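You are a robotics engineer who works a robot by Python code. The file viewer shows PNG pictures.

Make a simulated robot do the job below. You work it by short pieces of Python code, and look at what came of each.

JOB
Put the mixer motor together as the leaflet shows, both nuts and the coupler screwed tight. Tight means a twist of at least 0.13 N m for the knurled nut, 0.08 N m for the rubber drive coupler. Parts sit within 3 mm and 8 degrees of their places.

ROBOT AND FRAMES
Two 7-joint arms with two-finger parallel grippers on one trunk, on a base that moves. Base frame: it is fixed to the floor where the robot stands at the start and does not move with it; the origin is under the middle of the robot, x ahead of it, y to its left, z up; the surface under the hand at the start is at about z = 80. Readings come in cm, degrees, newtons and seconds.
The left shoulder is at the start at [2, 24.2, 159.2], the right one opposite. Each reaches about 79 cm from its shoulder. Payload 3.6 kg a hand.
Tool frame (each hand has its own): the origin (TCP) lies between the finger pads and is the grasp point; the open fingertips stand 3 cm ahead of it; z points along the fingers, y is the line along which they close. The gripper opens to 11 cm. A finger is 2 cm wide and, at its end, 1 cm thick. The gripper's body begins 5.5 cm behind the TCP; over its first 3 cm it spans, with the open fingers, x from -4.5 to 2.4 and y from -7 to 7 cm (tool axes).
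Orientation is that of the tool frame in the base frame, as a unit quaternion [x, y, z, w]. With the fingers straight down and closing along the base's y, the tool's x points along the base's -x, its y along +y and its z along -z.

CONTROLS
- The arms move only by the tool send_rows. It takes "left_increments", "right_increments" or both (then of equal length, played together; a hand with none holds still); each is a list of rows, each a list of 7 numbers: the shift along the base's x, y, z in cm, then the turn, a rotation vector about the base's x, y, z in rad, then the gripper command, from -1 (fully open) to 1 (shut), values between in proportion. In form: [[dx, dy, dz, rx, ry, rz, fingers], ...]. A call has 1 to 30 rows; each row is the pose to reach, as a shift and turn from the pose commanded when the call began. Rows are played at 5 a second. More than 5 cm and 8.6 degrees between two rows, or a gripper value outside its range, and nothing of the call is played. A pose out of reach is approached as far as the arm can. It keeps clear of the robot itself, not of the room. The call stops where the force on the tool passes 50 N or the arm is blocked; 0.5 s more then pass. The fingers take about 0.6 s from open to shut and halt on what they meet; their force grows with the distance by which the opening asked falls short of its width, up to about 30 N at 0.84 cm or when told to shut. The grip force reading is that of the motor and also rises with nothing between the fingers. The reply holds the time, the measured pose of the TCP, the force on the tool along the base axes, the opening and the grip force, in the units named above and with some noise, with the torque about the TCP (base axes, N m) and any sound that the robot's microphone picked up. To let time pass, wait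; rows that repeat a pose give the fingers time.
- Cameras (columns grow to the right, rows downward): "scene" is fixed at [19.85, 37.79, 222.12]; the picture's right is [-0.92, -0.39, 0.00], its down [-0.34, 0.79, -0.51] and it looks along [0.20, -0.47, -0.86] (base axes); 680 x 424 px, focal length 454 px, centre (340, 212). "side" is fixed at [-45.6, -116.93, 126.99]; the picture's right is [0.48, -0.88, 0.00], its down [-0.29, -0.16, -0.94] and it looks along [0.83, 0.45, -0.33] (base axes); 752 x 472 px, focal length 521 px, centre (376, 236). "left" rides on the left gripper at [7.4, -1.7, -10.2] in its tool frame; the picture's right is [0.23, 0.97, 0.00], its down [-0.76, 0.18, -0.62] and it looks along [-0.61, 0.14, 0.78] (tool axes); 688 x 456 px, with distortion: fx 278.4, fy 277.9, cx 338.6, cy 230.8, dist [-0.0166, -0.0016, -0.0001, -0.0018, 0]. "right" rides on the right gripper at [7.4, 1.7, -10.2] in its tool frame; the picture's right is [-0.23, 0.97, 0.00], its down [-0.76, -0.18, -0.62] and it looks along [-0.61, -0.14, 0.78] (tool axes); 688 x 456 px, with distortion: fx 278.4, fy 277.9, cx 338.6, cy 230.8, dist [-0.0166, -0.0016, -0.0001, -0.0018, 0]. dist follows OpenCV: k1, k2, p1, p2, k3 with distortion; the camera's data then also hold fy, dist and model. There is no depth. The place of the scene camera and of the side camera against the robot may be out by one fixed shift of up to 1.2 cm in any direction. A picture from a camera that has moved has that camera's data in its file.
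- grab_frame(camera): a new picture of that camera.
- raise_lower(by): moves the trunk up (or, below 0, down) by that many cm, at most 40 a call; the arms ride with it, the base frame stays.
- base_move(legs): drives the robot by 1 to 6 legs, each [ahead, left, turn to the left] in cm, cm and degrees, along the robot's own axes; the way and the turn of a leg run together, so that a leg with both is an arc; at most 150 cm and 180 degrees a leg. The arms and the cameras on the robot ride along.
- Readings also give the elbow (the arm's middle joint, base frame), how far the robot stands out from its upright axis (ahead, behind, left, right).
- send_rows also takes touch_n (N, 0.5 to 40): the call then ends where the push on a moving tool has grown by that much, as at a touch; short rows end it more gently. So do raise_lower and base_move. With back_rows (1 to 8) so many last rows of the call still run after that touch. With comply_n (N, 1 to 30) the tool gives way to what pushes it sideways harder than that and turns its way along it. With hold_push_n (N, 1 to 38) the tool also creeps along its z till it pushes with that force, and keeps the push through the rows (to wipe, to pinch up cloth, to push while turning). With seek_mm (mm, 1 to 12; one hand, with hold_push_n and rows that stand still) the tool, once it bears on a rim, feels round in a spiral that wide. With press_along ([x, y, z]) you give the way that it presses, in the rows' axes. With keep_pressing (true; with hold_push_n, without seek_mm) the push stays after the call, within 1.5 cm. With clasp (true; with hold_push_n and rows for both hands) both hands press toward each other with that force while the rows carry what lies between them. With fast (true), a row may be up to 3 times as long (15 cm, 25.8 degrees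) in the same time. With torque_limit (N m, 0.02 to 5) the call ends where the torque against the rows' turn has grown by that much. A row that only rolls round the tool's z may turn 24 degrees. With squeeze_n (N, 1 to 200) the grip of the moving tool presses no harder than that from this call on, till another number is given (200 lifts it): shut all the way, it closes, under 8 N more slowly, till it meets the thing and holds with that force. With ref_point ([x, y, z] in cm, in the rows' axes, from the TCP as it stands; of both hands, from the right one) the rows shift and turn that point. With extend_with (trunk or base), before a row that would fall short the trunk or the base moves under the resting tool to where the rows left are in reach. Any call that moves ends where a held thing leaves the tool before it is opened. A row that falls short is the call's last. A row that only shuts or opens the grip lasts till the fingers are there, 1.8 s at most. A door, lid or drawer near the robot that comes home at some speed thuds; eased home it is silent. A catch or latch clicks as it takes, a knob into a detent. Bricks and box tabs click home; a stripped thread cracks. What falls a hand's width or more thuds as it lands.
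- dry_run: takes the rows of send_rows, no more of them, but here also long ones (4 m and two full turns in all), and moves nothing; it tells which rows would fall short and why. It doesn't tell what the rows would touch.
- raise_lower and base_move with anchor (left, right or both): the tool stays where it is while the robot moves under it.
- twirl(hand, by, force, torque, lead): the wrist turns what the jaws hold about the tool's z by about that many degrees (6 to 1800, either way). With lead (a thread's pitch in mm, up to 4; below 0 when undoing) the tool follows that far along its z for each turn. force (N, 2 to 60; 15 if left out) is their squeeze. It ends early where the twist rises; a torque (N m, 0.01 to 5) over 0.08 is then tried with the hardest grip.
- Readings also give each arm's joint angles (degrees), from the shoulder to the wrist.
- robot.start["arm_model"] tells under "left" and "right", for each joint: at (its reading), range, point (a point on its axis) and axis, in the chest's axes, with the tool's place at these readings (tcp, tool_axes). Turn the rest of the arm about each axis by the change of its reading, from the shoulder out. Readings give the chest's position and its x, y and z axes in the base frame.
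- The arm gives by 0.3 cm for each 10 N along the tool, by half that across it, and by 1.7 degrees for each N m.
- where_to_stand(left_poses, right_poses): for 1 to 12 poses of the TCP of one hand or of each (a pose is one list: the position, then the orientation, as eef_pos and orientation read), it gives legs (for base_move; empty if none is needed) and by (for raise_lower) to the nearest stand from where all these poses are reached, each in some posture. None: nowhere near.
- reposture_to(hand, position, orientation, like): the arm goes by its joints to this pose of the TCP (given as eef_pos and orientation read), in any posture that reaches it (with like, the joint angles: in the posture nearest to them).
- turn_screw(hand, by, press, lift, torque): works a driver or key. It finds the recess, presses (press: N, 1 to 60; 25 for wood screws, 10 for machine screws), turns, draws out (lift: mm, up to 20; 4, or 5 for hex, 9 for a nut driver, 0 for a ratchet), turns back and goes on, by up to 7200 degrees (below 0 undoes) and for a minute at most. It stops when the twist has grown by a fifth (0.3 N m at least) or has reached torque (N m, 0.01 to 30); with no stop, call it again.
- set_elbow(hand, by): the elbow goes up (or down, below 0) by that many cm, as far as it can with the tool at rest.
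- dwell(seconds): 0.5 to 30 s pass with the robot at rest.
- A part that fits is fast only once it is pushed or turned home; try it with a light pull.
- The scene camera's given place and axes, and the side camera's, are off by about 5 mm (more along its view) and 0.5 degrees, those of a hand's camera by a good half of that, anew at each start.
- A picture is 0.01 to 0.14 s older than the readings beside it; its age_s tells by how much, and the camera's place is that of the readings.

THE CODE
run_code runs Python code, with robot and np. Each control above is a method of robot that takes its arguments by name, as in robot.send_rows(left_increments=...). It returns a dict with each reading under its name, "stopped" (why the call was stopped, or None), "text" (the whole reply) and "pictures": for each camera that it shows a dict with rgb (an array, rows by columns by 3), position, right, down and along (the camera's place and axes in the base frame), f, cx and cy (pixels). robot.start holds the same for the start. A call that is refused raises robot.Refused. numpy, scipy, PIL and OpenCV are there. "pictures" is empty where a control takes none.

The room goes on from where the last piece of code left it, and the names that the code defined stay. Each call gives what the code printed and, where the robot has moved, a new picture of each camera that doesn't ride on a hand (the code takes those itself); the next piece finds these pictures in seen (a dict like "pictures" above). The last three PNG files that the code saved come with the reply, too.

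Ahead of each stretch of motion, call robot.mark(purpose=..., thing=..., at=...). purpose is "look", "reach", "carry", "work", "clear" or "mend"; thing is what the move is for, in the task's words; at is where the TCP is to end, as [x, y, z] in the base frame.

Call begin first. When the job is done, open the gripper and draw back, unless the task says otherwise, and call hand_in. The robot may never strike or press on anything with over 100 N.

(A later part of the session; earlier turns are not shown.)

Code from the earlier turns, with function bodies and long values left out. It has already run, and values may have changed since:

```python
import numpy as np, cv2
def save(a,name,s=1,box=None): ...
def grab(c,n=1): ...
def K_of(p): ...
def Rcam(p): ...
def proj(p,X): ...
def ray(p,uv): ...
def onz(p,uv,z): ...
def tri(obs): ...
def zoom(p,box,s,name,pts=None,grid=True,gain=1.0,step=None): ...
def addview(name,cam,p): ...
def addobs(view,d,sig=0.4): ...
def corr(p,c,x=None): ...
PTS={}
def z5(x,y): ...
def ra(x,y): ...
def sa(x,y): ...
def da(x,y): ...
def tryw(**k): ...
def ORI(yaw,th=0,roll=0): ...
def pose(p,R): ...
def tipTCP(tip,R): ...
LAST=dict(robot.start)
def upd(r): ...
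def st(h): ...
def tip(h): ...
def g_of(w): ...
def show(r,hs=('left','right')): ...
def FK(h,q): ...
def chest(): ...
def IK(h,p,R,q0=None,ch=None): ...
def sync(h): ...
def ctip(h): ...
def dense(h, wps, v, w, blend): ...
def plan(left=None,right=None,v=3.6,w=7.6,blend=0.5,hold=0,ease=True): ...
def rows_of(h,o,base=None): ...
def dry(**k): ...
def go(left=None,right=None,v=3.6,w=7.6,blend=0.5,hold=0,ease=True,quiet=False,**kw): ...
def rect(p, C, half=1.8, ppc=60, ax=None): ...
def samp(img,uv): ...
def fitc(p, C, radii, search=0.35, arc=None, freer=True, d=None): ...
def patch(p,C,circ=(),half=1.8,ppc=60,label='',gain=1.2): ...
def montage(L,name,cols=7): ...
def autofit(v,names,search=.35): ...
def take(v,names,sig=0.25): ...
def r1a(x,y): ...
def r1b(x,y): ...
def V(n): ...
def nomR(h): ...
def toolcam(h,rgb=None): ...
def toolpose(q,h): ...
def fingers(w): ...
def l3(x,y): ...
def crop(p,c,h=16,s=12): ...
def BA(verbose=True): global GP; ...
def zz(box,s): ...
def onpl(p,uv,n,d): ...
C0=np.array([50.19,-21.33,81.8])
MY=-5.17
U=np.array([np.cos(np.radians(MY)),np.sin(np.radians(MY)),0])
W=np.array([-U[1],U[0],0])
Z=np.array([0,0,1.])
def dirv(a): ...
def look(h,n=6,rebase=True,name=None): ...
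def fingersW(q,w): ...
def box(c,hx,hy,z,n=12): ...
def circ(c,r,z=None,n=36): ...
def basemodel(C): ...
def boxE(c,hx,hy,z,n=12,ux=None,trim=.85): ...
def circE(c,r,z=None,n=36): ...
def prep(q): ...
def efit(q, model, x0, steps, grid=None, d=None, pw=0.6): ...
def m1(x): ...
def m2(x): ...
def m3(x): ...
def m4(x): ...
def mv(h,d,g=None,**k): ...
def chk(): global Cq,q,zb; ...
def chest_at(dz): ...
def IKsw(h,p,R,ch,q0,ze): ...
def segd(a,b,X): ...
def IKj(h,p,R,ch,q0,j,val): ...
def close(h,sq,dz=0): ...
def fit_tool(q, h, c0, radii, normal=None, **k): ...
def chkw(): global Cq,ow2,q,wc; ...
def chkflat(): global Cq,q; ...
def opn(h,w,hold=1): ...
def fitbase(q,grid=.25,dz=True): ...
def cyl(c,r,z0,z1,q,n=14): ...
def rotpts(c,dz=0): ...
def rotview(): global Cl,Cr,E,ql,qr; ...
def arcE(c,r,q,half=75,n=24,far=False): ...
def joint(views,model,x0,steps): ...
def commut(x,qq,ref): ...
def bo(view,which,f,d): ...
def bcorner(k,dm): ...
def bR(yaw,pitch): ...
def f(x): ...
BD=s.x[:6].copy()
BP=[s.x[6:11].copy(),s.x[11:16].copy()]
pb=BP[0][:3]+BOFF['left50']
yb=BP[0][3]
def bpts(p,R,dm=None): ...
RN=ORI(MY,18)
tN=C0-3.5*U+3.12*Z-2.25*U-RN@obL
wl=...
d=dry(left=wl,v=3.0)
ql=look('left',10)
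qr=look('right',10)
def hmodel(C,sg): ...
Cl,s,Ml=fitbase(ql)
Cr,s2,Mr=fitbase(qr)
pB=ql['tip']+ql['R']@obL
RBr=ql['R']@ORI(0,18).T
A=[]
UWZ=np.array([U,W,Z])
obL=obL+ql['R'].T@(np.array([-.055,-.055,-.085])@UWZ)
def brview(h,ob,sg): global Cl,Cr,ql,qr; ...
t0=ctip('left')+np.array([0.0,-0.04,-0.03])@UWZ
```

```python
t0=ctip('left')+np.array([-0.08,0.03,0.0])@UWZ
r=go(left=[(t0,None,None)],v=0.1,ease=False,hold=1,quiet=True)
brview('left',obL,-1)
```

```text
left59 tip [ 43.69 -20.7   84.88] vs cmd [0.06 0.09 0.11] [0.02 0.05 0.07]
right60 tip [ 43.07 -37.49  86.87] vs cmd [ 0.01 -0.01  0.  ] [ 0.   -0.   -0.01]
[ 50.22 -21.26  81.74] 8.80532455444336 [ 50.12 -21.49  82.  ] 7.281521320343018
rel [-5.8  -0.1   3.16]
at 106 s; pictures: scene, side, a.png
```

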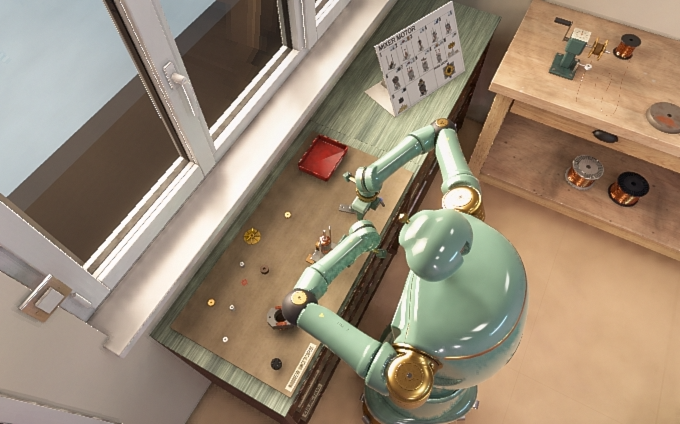

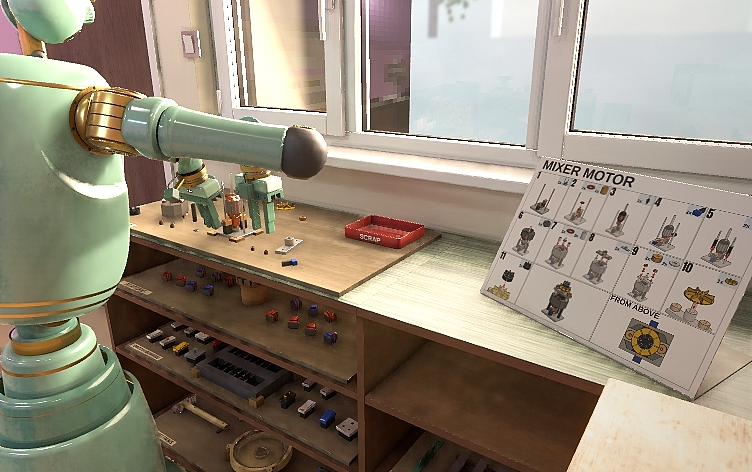

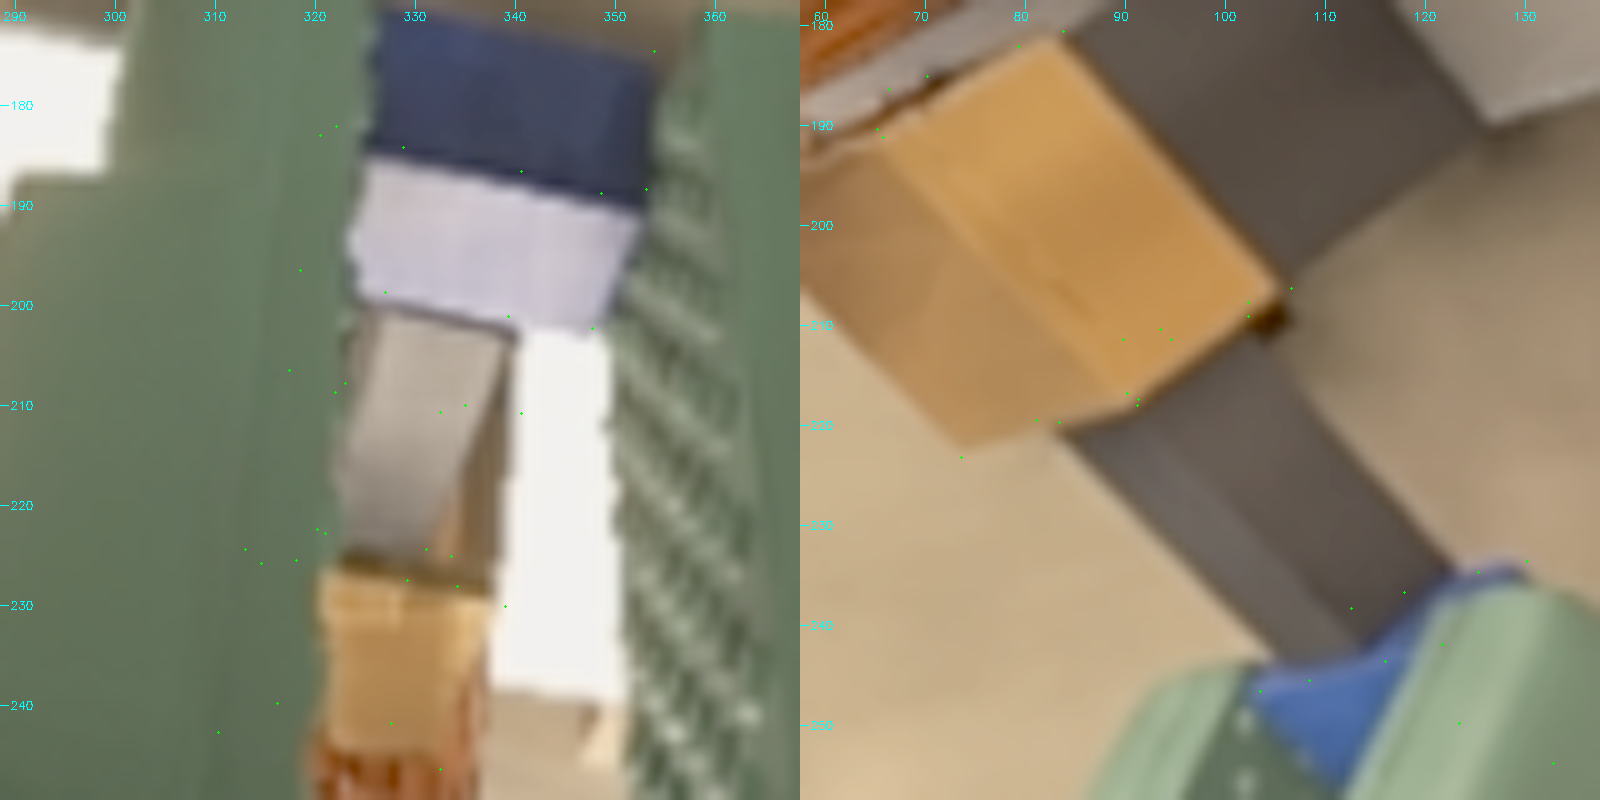

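```python
t0=ctip('left')+np.array([0.02,0.05,0.0])@UWZ
r=go(left=[(t0,None,None),(t0+0.8*U,None,None)],v=0.1,touch_n=5,blend=0.3)
brview('left',obL,-1)
```

```text
t 108.5 stopped: None
  left tcp [ 43.39 -20.55  87.63] tip [ 44.31 -20.64  84.77] z [ 0.31 -0.03 -0.95] y [0.09 1.   0.  ] F [0.2, -0.1, -0.4] T [-0.02, 0.0, -0.02] w 1.5 gf 20.1 
     q [94.9, -7.5, -101.9, 100.0, 96.7, -101.9, 137.1] elb [43.54, 7.69, 110.93]
  | left joints allow a turn about the tool's z of: [310.0, -30.0]
  err left [-0.2   0.09 -0.1 ] [-0.03  0.16  0.05]
left61 tip [ 44.31 -20.64  84.86] vs cmd [-0.2   0.09 -0.01] [0.01 0.11 0.09]
right62 tip [ 43.07 -37.49  86.87] vs cmd [0. 0. 0.] [ 0.   -0.   -0.01]
[ 50.27 -21.25  81.71] 8.549363136291504 [ 50.12 -21.48  81.98] 7.375254154205322
rel [-5.23  0.01  3.18]
at 109 s; pictures: scene, side, a.png
```

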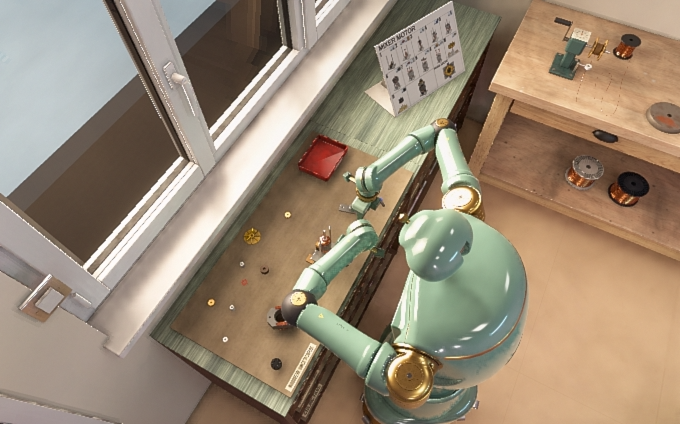

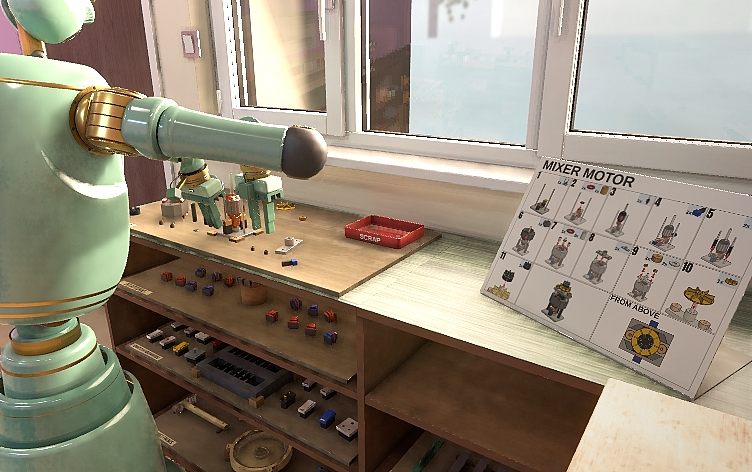

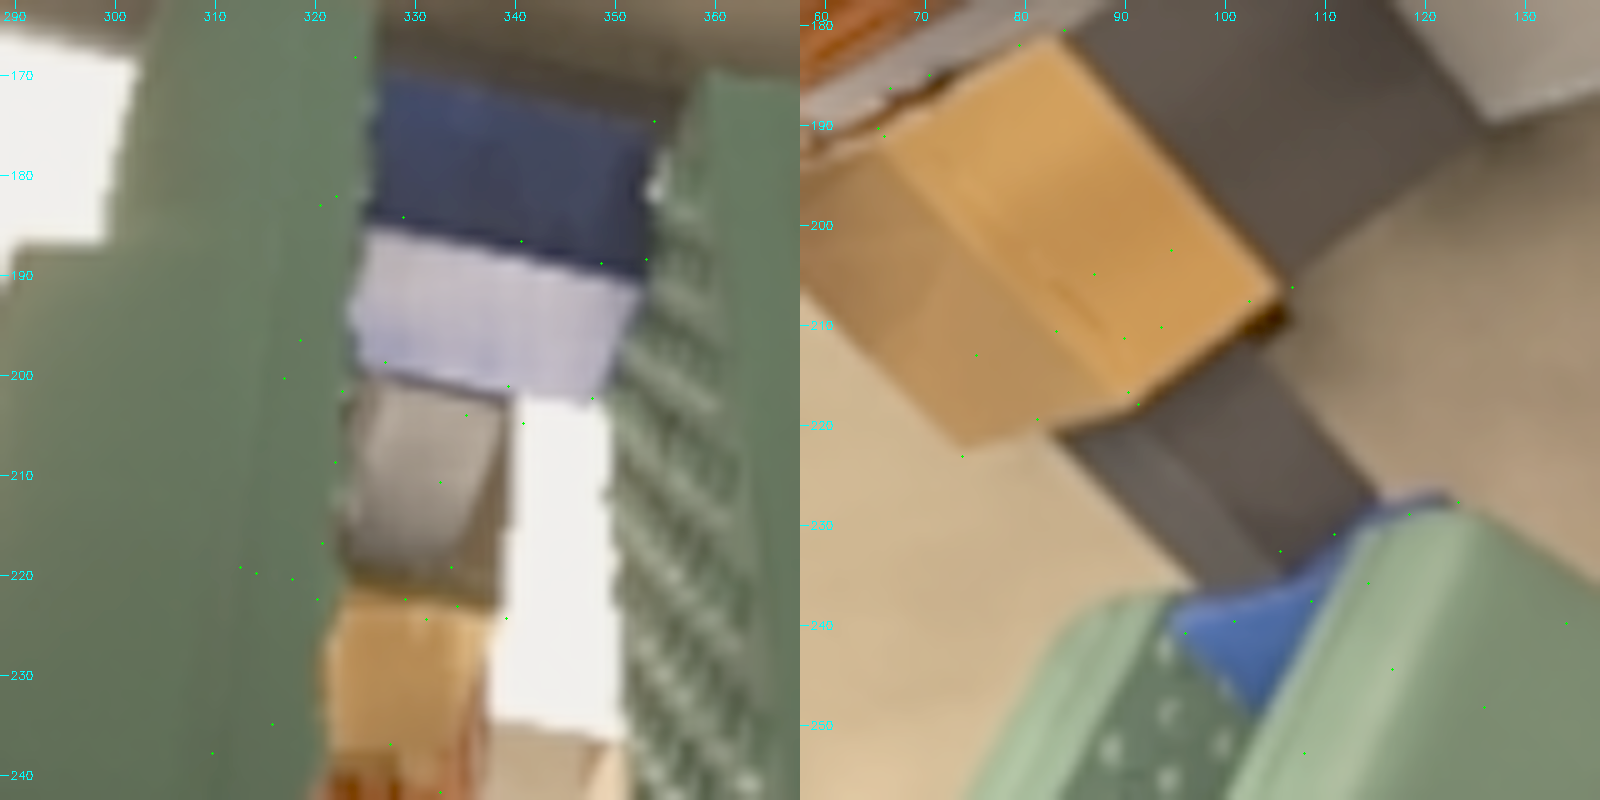

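```python
r=mv('left',2.0*U,v=0.18,touch_n=6)
brview('left',obL,-1)
```

```text
t 111.6 stopped: stopped in row 13 (left hand): the force on the tool changed by as much as was asked; the commanded pose now lies on the row's line, as far along as the tool got
  left tcp [ 45.11 -20.74  87.72] tip [ 46.01 -20.83  84.86] z [ 0.3  -0.03 -0.95] y [0.1 1.  0. ] F [-1.9, 0.9, -2.9] T [-0.02, 0.13, 0.03] w 1.49 gf 19.6 
     q [94.4, -7.0, -101.0, 96.9, 96.6, -101.0, 133.0] elb [43.72, 7.81, 110.74]
  | left joints allow a turn about the tool's z of: [300.0, -40.0]
  | stopped in row 13 (left hand): the force on the tool changed by as much as was asked; the commanded pose now lies on the row's line, as far along as the tool got
  err left [0. 0. 0.] [0. 0. 0.]
left63 tip [ 45.9  -20.89  84.94] vs cmd [-0.1  -0.06  0.08] [-0.01  0.12  0.01]
right64 tip [ 43.05 -37.48  86.87] vs cmd [-0.02  0.01 -0.  ] [-0.   -0.   -0.01]
[ 50.32 -21.36  81.76] 9.922004699707031 [ 50.12 -21.51  82.02] 7.855881214141846
rel [-3.69  0.01  3.21]
at 112 s; pictures: scene, side, a.png
```

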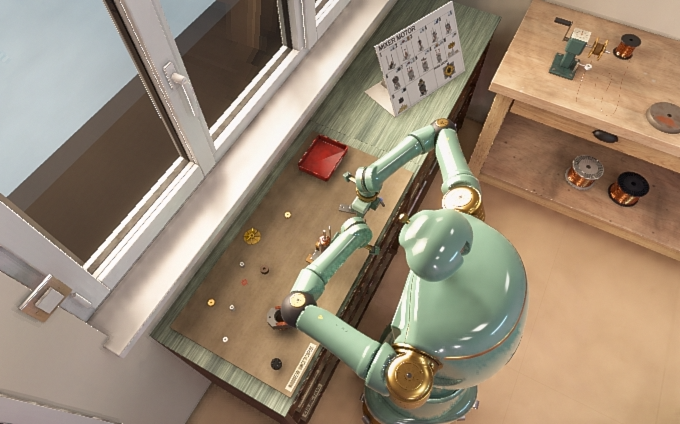

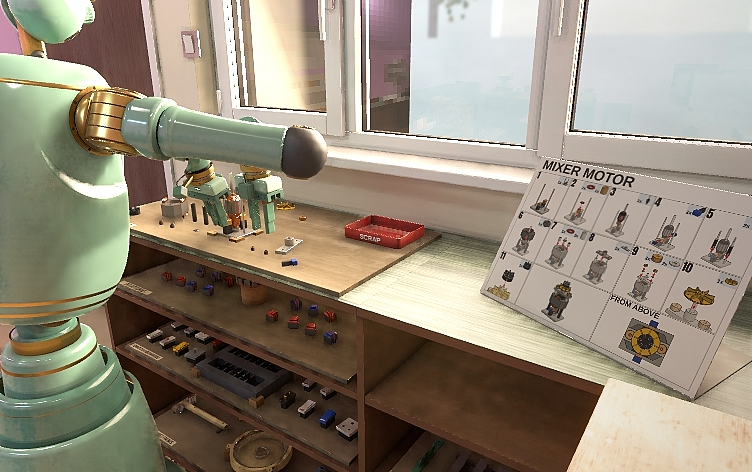

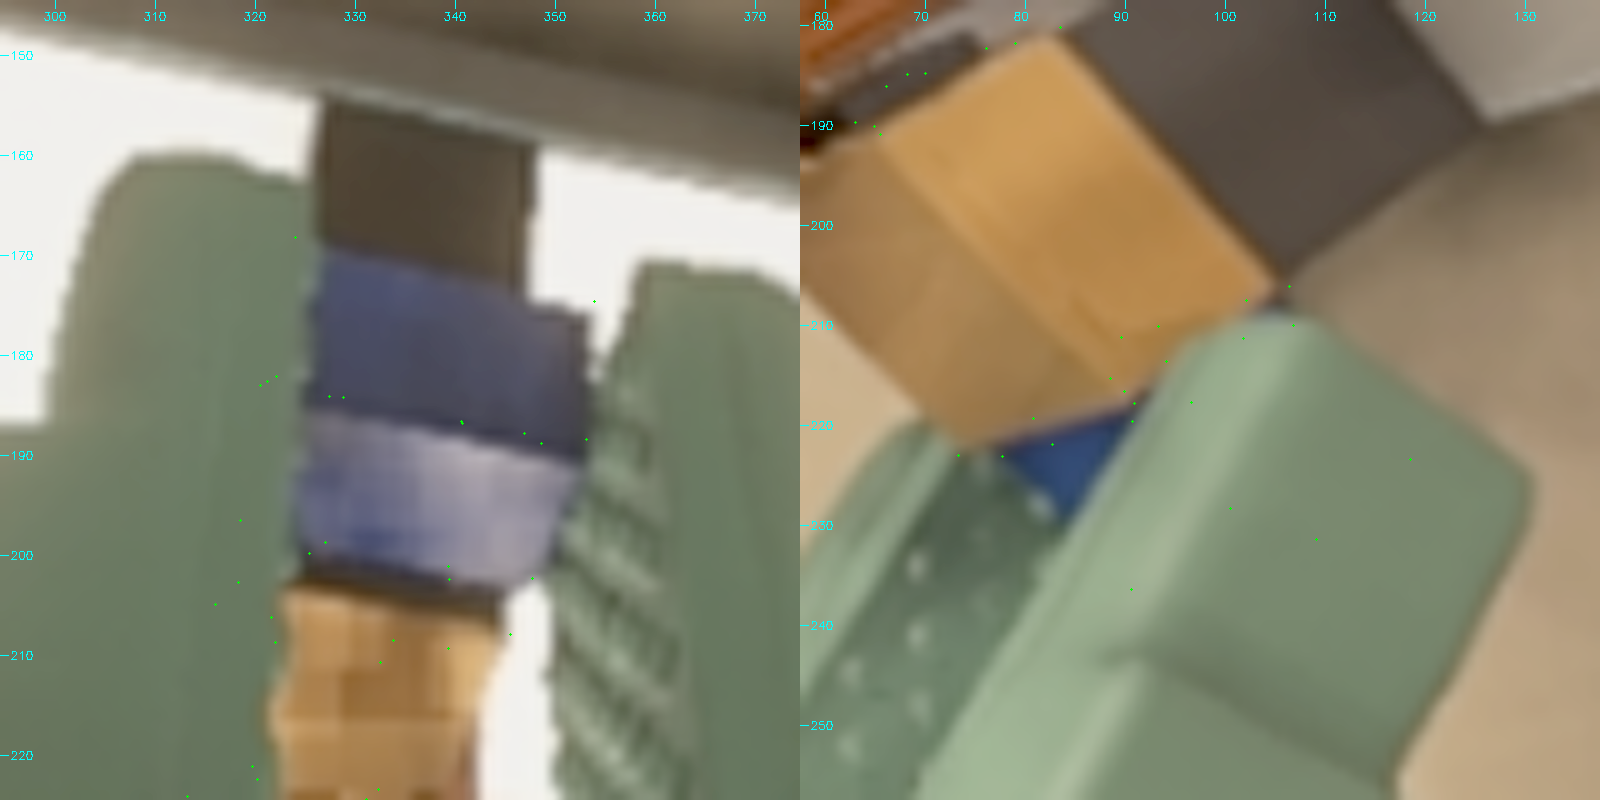

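```python
r=mv('left',0.25*U-0.06*Z,v=0.12,hold=3)
q1=look('left',6,rebase=False); q1r=look('right',6,rebase=False)
r=mv('left',-0.4*U,v=0.2,hold=3)
q2=look('left',6,rebase=False); q2r=look('right',6,rebase=False)
montage([zoom(q1,(295,145,375,225),8,None,gain=1.5),zoom(q1r,(45,165,125,245),8,None,gain=1.5),zoom(q2,(295,145,375,225),8,None,gain=1.5),zoom(q2r,(45,165,125,245),8,None,gain=1.5)],'a.png',2)
```

```text
t 113.3 stopped: None
  left tcp [ 45.12 -20.77  87.7 ] tip [ 46.02 -20.83  84.84] z [ 0.3  -0.02 -0.95] y [0.09 1.   0.01] F [-7.0, 1.9, 0.5] T [0.03, 0.16, 0.03] w 1.49 gf 19.6 
     q [94.5, -7.3, -101.2, 96.4, 96.9, -101.1, 133.4] elb [43.77, 7.46, 111.05]
  | left joints allow a turn about the tool's z of: [300.0, -40.0]
  err left [-0.14  0.06 -0.04] [ 0.26 -0.05  0.62]
left65 tip [ 45.94 -21.    84.91] vs cmd [-0.21 -0.09  0.03] [ 0.2  -0.07  0.53]
right66 tip [ 43.04 -37.4   86.83] vs cmd [-0.02  0.07 -0.04] [-0.12  0.07  0.05]
t 114.8 stopped: None
  left tcp [ 44.85 -20.87  87.72] tip [ 45.77 -20.95  84.86] z [ 0.31 -0.03 -0.95] y [0.09 1.   0.  ] F [0.2, -1.9, 0.1] T [-0.03, -0.02, 0.0] w 1.49 gf 19.3 
     q [94.6, -7.2, -101.4, 97.1, 96.5, -101.2, 134.1] elb [43.77, 7.46, 111.05]
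  | left joints allow a turn about the tool's z of: [300.0, -40.0]
  err left [-0.01 -0.08 -0.02] [ 0.03 -0.38  0.47]
left67 tip [ 45.74 -20.77  84.8 ] vs cmd [-0.01  0.11 -0.08] [ 0.11 -0.33  0.56]
right68 tip [ 43.02 -37.52  86.8 ] vs cmd [-0.04 -0.04 -0.07] [-0.08  0.1   0.03]
at 115 s; pictures: scene, side, a.png
```

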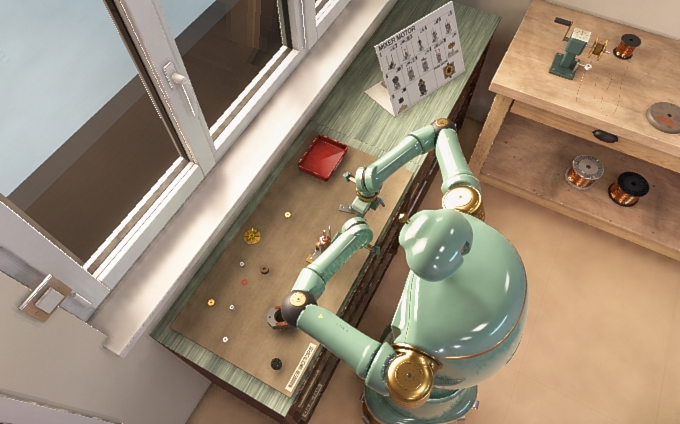

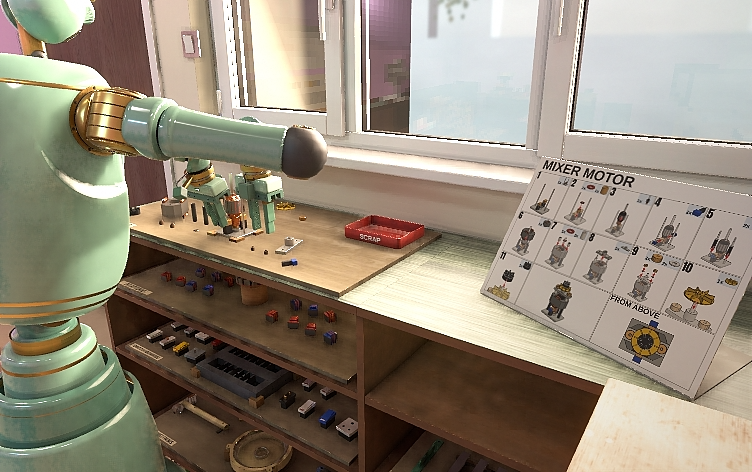

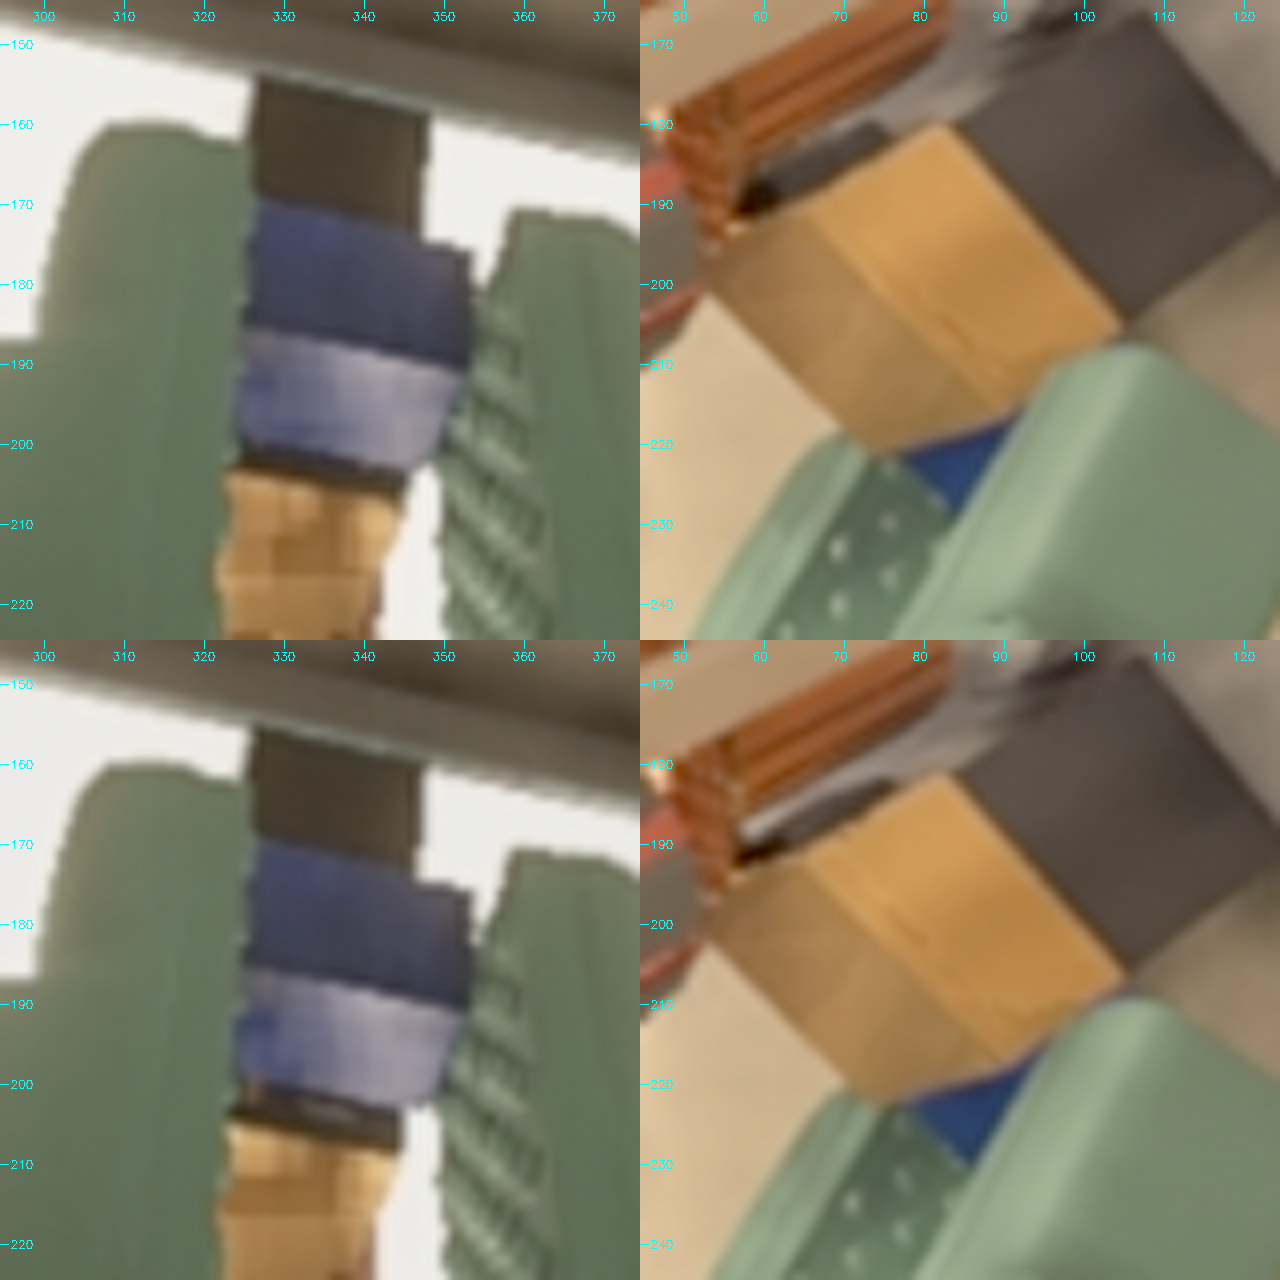

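```python
r=mv('left',0.4*U+0.03*W,v=0.1,touch_n=4)
robot.mark(purpose="clear",thing="carbon brush",at=[44,-18,93])
r=opn('left',2.4)
t0=ctip('left')
RS=ORI(-185,-27)
bB=PTS['bspB']; tS=np.r_[(bB+0.35*dirv(-5))[:2],85.2]
wl=[(t0-0.6*U+2.0*Z,None,None),([43.5,-16,90.5],ORI(-25,14),None),([46.5,-7,92],ORI(-100,-5),None),([51,-3.5,91],ORI(-175,-24),g_of(2.8)),(tS+2.6*Z,RS,g_of(2.8))]
pb=BP[1][:3]; yb=BP[1][3]; RG=ORI(yb,18); tgR=np.r_[(pb-0.92*dirv(yb))[:2],81.66]
wr=[(tgR+[0.3,1,4],ORI(yb+5,15),None),(tgR+2.2*Z,RG,g_of(3.0))]
robot.mark(purpose="reach",thing="carbon brush",at=list(tipTCP(tgR,RG)))
d=dry(left=wl,right=wr,v=3.0)
qq=None
for t_,R,nm in((tS,RS,'pick'),(C0+3.0*W+18*Z,ORI(-265,-27),'top'),(C0+3*W+4*Z,ORI(-265,-27),'low')):
    for j3 in(-50,-70,-90):
        print(nm,j3,*IKj('left',tipTCP(t_,R),R,chest(),[70,10,-70,100,90,-90,-140],2,j3))
if 'every row is in reach' in d['text']:
    r=go(left=wl,right=wr,v=3.0,blend=0.7)
ql=look('left',10); qr=look('right',10)
save(ql['rgb'],'b.png',2); zoom(qr,(290,120,400,230),9,'a.png',gain=1.5,pts=proj(qr,bpts(pb,bR(yb,0))))
```

```text
t 116.7 stopped: stopped in row 7 (left hand): the force on the tool changed by as much as was asked; the commanded pose now lies on the row's line, as far along as the tool got
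  left tcp [ 44.94 -20.94  87.73] tip [ 45.85 -21.01  84.87] z [ 0.3  -0.02 -0.95] y [0.09 1.   0.  ] F [-1.2, 0.7, -0.1] T [-0.02, 0.04, -0.01] w 1.49 gf 19.5 
     q [94.6, -7.3, -101.4, 96.7, 96.7, -101.1, 133.8] elb [43.77, 7.46, 111.05]
  | left joints allow a turn about the tool's z of: [300.0, -40.0]
  | stopped in row 7 (left hand): the force on the tool changed by as much as was asked; the commanded pose now lies on the row's line, as far along as the tool got
  err left [0. 0. 0.] [0. 0. 0.]
28 rows; every row is in reach
pick -50 [  44.47   14.23  -50.02  118.52   71.86 -141.09  -73.52] 0.0005487429662805009 [32.19 19.92 90.39]
pick -70 [  62.97   24.41  -70.    118.52   77.29 -124.58  -64.51] 0.0004338671512687312 [37.45 24.82 97.67]
pick -90 [  81.78   27.42  -89.99  118.52   78.63 -107.32  -59.6 ] 0.000360054287664463 [ 40.9   26.21 105.56]
top -50 [  73.53    2.92  -50.04  100.25  112.41 -127.59 -140.21] 0.00018843566754551882 [ 42.15  13.79 102.37]
top -70 [  90.26   12.56  -69.99  100.25  113.29  -98.58 -150.21] 0.00011227314340081827 [ 44.14  18.55 110.34]
top -90 [ 107.6    15.56  -89.96  100.25  118.38  -75.09 -159.43] 0.00016852565824280704 [ 44.    20.   118.69]
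low -50 [  52.56    2.9   -50.03   98.09   87.74 -116.63 -160.75] 7.39572387562556e-05 [35.78 13.77 92.91]
low -70 [  68.83   12.28  -70.     98.09   92.24  -93.46 -160.74] 7.525431880940271e-05 [40.39 18.39 99.42]
low -90 [  85.77   15.21  -89.98   98.09   96.49  -72.06 -162.33] 0.0001367013685217373 [ 43.27  19.81 107.03]
t 123.6 stopped: None
  left tcp [51.98 -3.29 90.39] tip [53.32 -3.4  87.71] z [ 0.45 -0.04 -0.89] y [-0.09 -1.   -0.  ] F [0.0, 0.8, -0.2] T [0.01, -0.01, 0.01] w 2.85 gf 0.1 
     q [63.6, 23.0, -65.7, 119.7, 84.4, -132.4, -61.4] elb [38.15, 23.93, 97.86]
  right tcp [ 41.59 -48.81  86.7 ] tip [ 40.82 -48.27  83.85] z [-0.26  0.18 -0.95] y [-0.58 -0.82  0.  ] F [0.5, -0.5, -0.6] T [0.01, 0.01, 0.04] w 3.03 gf 0.0 
     q [72.6, 80.7, -78.0, 110.9, 128.7, -102.3, -84.3] elb [20.77, -64.28, 111.88]
  | left joints allow a turn about the tool's z of: [110.0, -270.0]
  | right joints allow a turn about the tool's z of: [260.0, -90.0]
  err left [ 0.18  0.1  -0.08] [ 0.19  0.25 -0.14]
  err right [ 0.01 -0.02 -0.01] [0.12 0.19 0.41]
left69 tip [53.18 -3.41 87.76] vs cmd [ 0.02  0.1  -0.04] [ 0.17  0.33 -0.14]
right70 tip [ 40.71 -48.33  83.95] vs cmd [-0.12 -0.09  0.09] [0.12 0.07 0.32]
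at 124 s; pictures: scene, side, b.png, a.png
```

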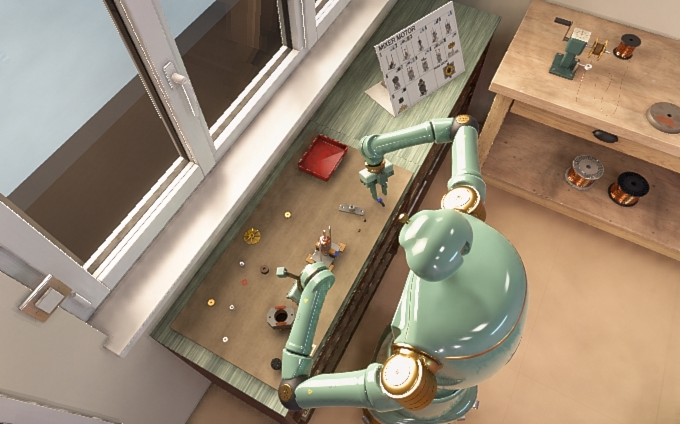

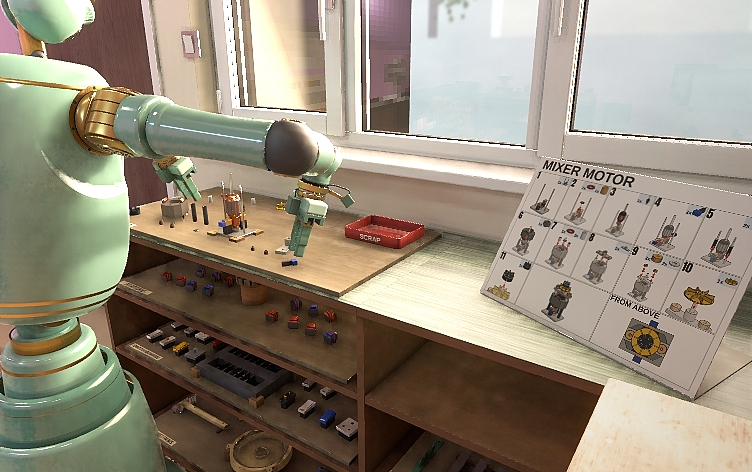

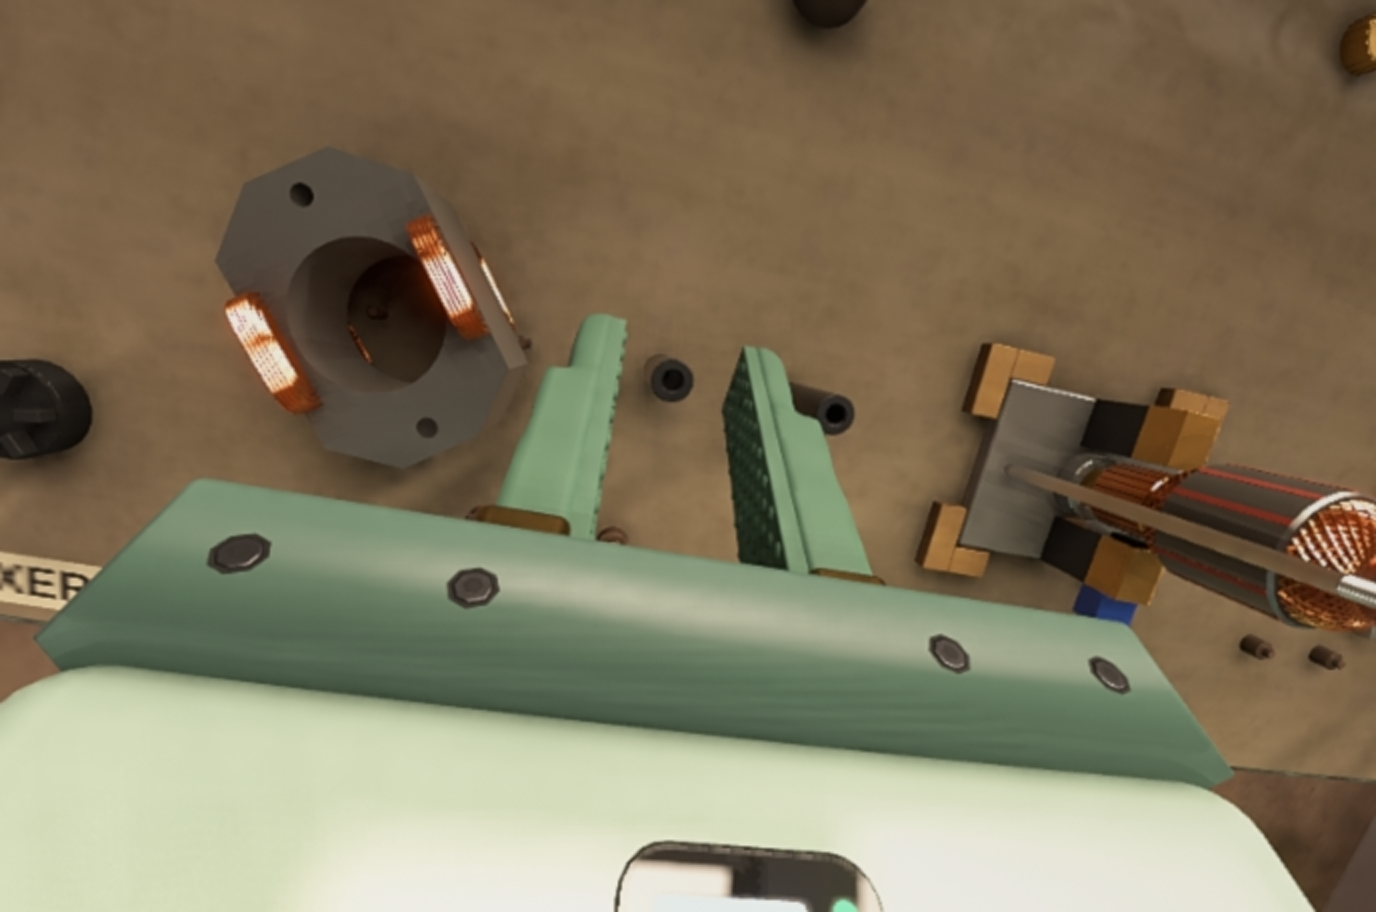

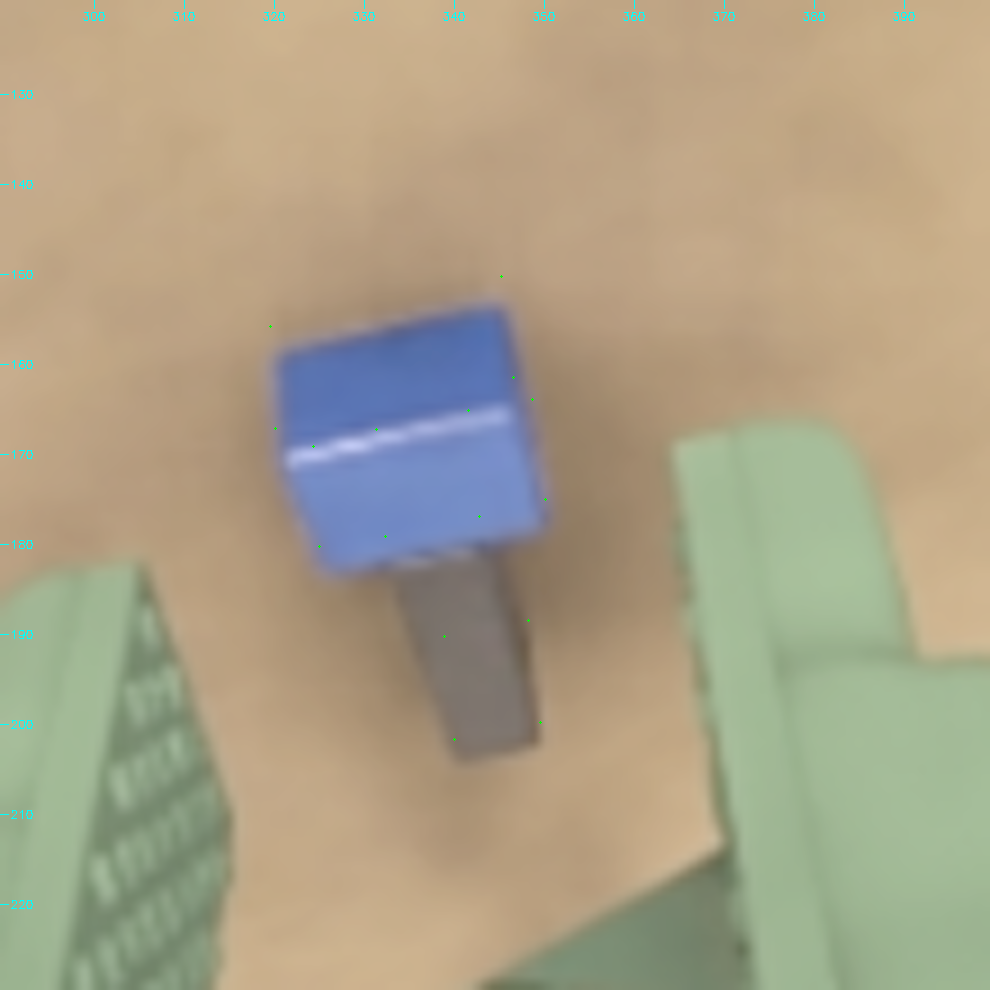

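```python
pb2=pb+0.13*dirv(yb)+0.1*Z
tgR=np.r_[(pb2-0.92*dirv(yb))[:2],81.68]
r=go(right=[(tgR+1.0*Z,RG,g_of(2.7)),(tgR,RG,g_of(2.5))],v=0.8,touch_n=4)
close('right',25)
qr=look('right',10)
obR=qr['R'].T@(pb2-qr['tip']); obR[1]=0; print(obR)
zoom(qr,(290,140,390,240),10,'a.png',gain=1.5,pts=proj(qr,bpts(qr['tip']+qr['R']@obR,qr['R']@ORI(0,18).T,BD*[1,.97,1,1,1,1])))
RF=ORI(MY+180,18)
tF=C0+3.5*U+3.2*Z+2.25*U-RF@obR; print(tF)
t0=ctip('right')
wr=[(t0+[0.3,0,4],None,None),([50,-42,88],ORI(158,18),None),([59,-30,88],ORI(172,18),None),(tF+2.2*U+1.0*Z,RF,None),(tF+0.6*U,RF,None)]
d=dry(right=wr,v=3.0)
qq=np.array(LAST['right_joint angles'])
for t_,R,_ in wr[1:]:
    qq,e,el=IK('right',tipTCP(t_,R),R,qq); print(qq,e,el,segd(el,np.array(t_)-22*R[:,2],C0+15.7*Z))
```

```text
t 125.1 stopped: None
  right tcp [ 41.62 -48.62  84.25] tip [ 40.86 -48.07  81.4 ] z [-0.25  0.18 -0.95] y [-0.59 -0.81  0.  ] F [-0.5, 0.4, 2.0] T [0.02, 0.02, 0.02] w 2.66 gf 0.1 
     q [69.9, 79.0, -78.8, 109.3, 125.2, -98.3, -86.1] elb [21.57, -64.13, 110.83]
  | right joints allow a turn about the tool's z of: [260.0, -90.0]
  err right [ 0.15  0.09 -0.28] [ 0.14  0.23 -0.32]
t 126.1 stopped: None
  right tcp [ 41.6  -48.64  84.27] tip [ 40.84 -48.11  81.42] z [-0.25  0.18 -0.95] y [-0.59 -0.81  0.  ] F [0.7, 1.1, 1.7] T [0.04, 0.05, -0.01] w 1.53 gf 25.0 
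     q [69.9, 79.1, -78.8, 109.5, 124.9, -98.4, -85.7] elb [21.68, -64.12, 111.01]
  | right joints allow a turn about the tool's z of: [260.0, -90.0]
right71 tip [ 40.78 -48.08  81.61] vs cmd [ 0.06  0.09 -0.07] [-0.21  0.17 -0.24]
[-0.9  0.   0.2]
[ 56.83 -21.93  84.91]
16 rows; every row is in reach
[  86.59   59.54  -81.91   96.24  138.18 -118.67  -80.87] 0.0006900032990761454 [ 31.48 -59.35 110.86] 26.587202413785757
[  90.29   30.03  -83.29   69.69  138.64 -125.3   -87.5 ] 0.0008379937983678753 [ 41.65 -47.   110.16] 20.348315755395557
[  88.52   18.59  -83.79   63.89  134.94 -122.23  -86.83] 0.00020799329554849135 [ 43.47 -41.09 108.85] 14.9231170054946
[  87.08   20.74  -84.13   69.39  133.48 -120.16  -84.83] 0.0001543714968843661 [ 43.02 -42.23 108.15] 13.834054130174964
at 126 s; pictures: scene, side, a.png
```

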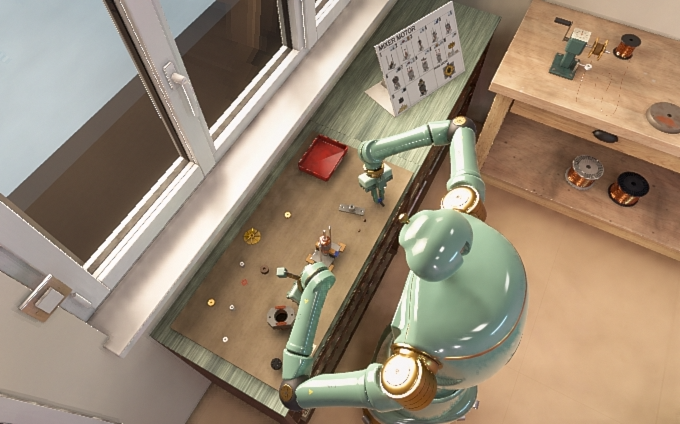

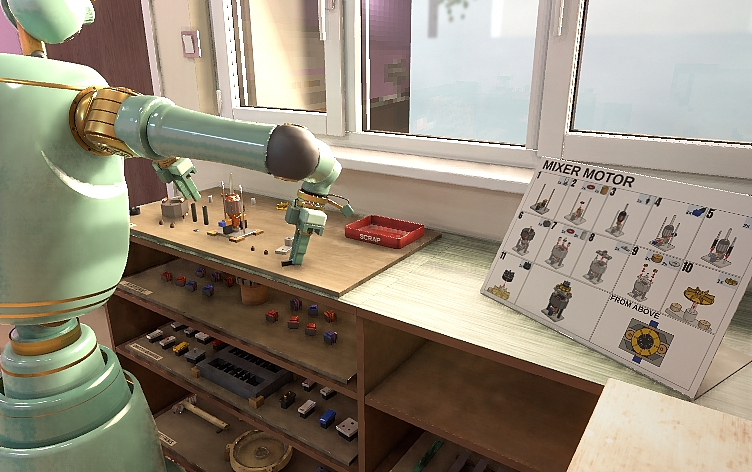

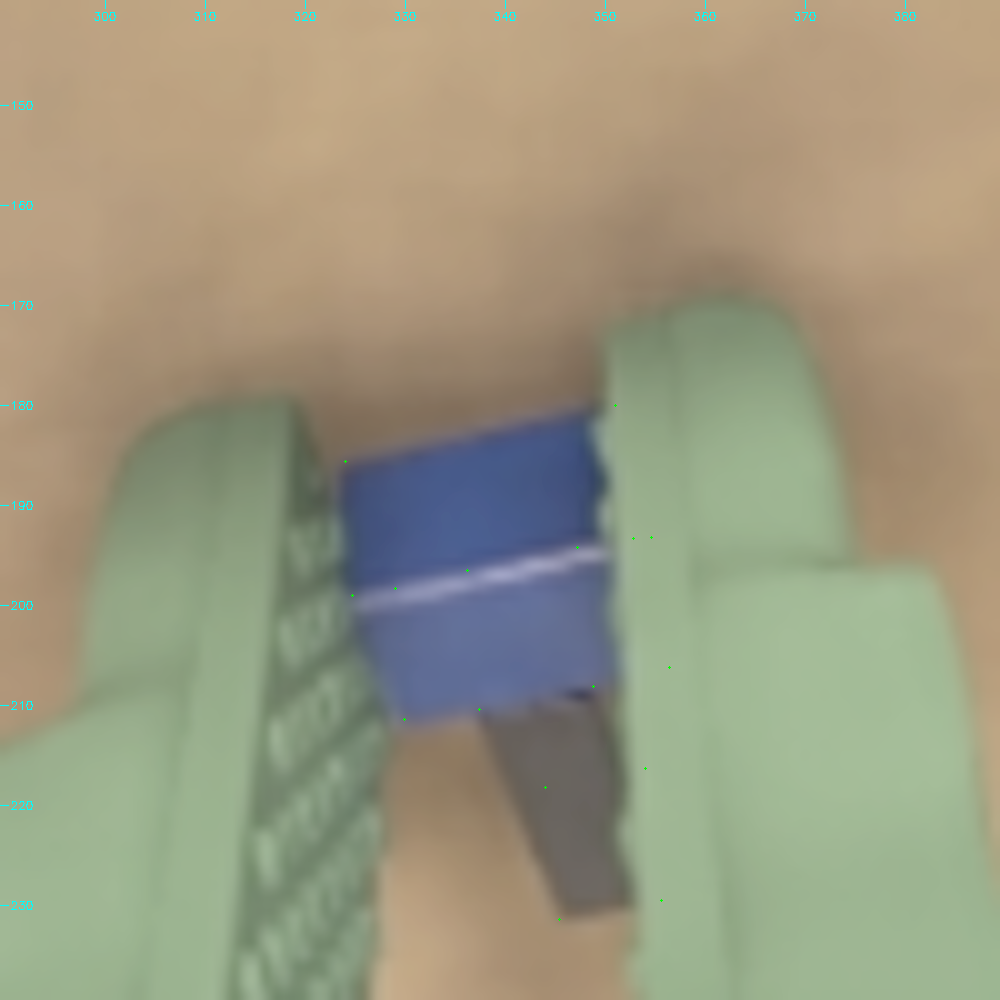

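```python
obR=obR+qr['R'].T@(0.11*Z-0.12*dirv(yb))
tF=C0+3.5*U+3.2*Z+2.25*U-RF@obR; print(tF)
robot.mark(purpose="carry",thing="carbon brush",at=list(tipTCP(tF-2.25*U,RF)))
wr=[(t0+[0.3,0,4],None,None),([50,-42,88],ORI(158,18),None),([59,-30,88],ORI(172,18),None),(tF+2.2*U+1.0*Z,RF,None),(tF+0.6*U,RF,None)]
r=go(right=wr,v=3.0,blend=0.7)
brview('right',obR,1)
```

```text
[ 56.71 -21.92  84.8 ]
t 129.8 stopped: None
  right tcp [ 58.31 -22.04  87.74] tip [ 57.39 -21.95  84.88] z [-0.31  0.03 -0.95] y [-0.09 -1.   -0.  ] F [0.0, -0.3, 0.3] T [0.0, -0.03, 0.04] w 1.53 gf 25.3 
     q [85.5, 20.8, -81.0, 69.8, 132.6, -122.6, -83.0] elb [42.62, -42.18, 107.39]
  | right joints allow a turn about the tool's z of: [290.0, -110.0]
  err right [0.08 0.02 0.08] [ 0.09 -0.15 -0.07]
left72 tip [53.2  -3.38 87.78] vs cmd [0.02 0.02 0.02] [ 0.06  0.14 -0.  ]
right73 tip [ 57.46 -21.94  84.85] vs cmd [0.15 0.03 0.05] [ 0.18 -0.12 -0.12]
[ 50.13 -21.23  81.86] 7.404735565185547 [ 50.37 -21.37  81.93] 8.846583366394043
rel [6.31 0.07 3.12]
at 130 s; pictures: scene, side, a.png
```

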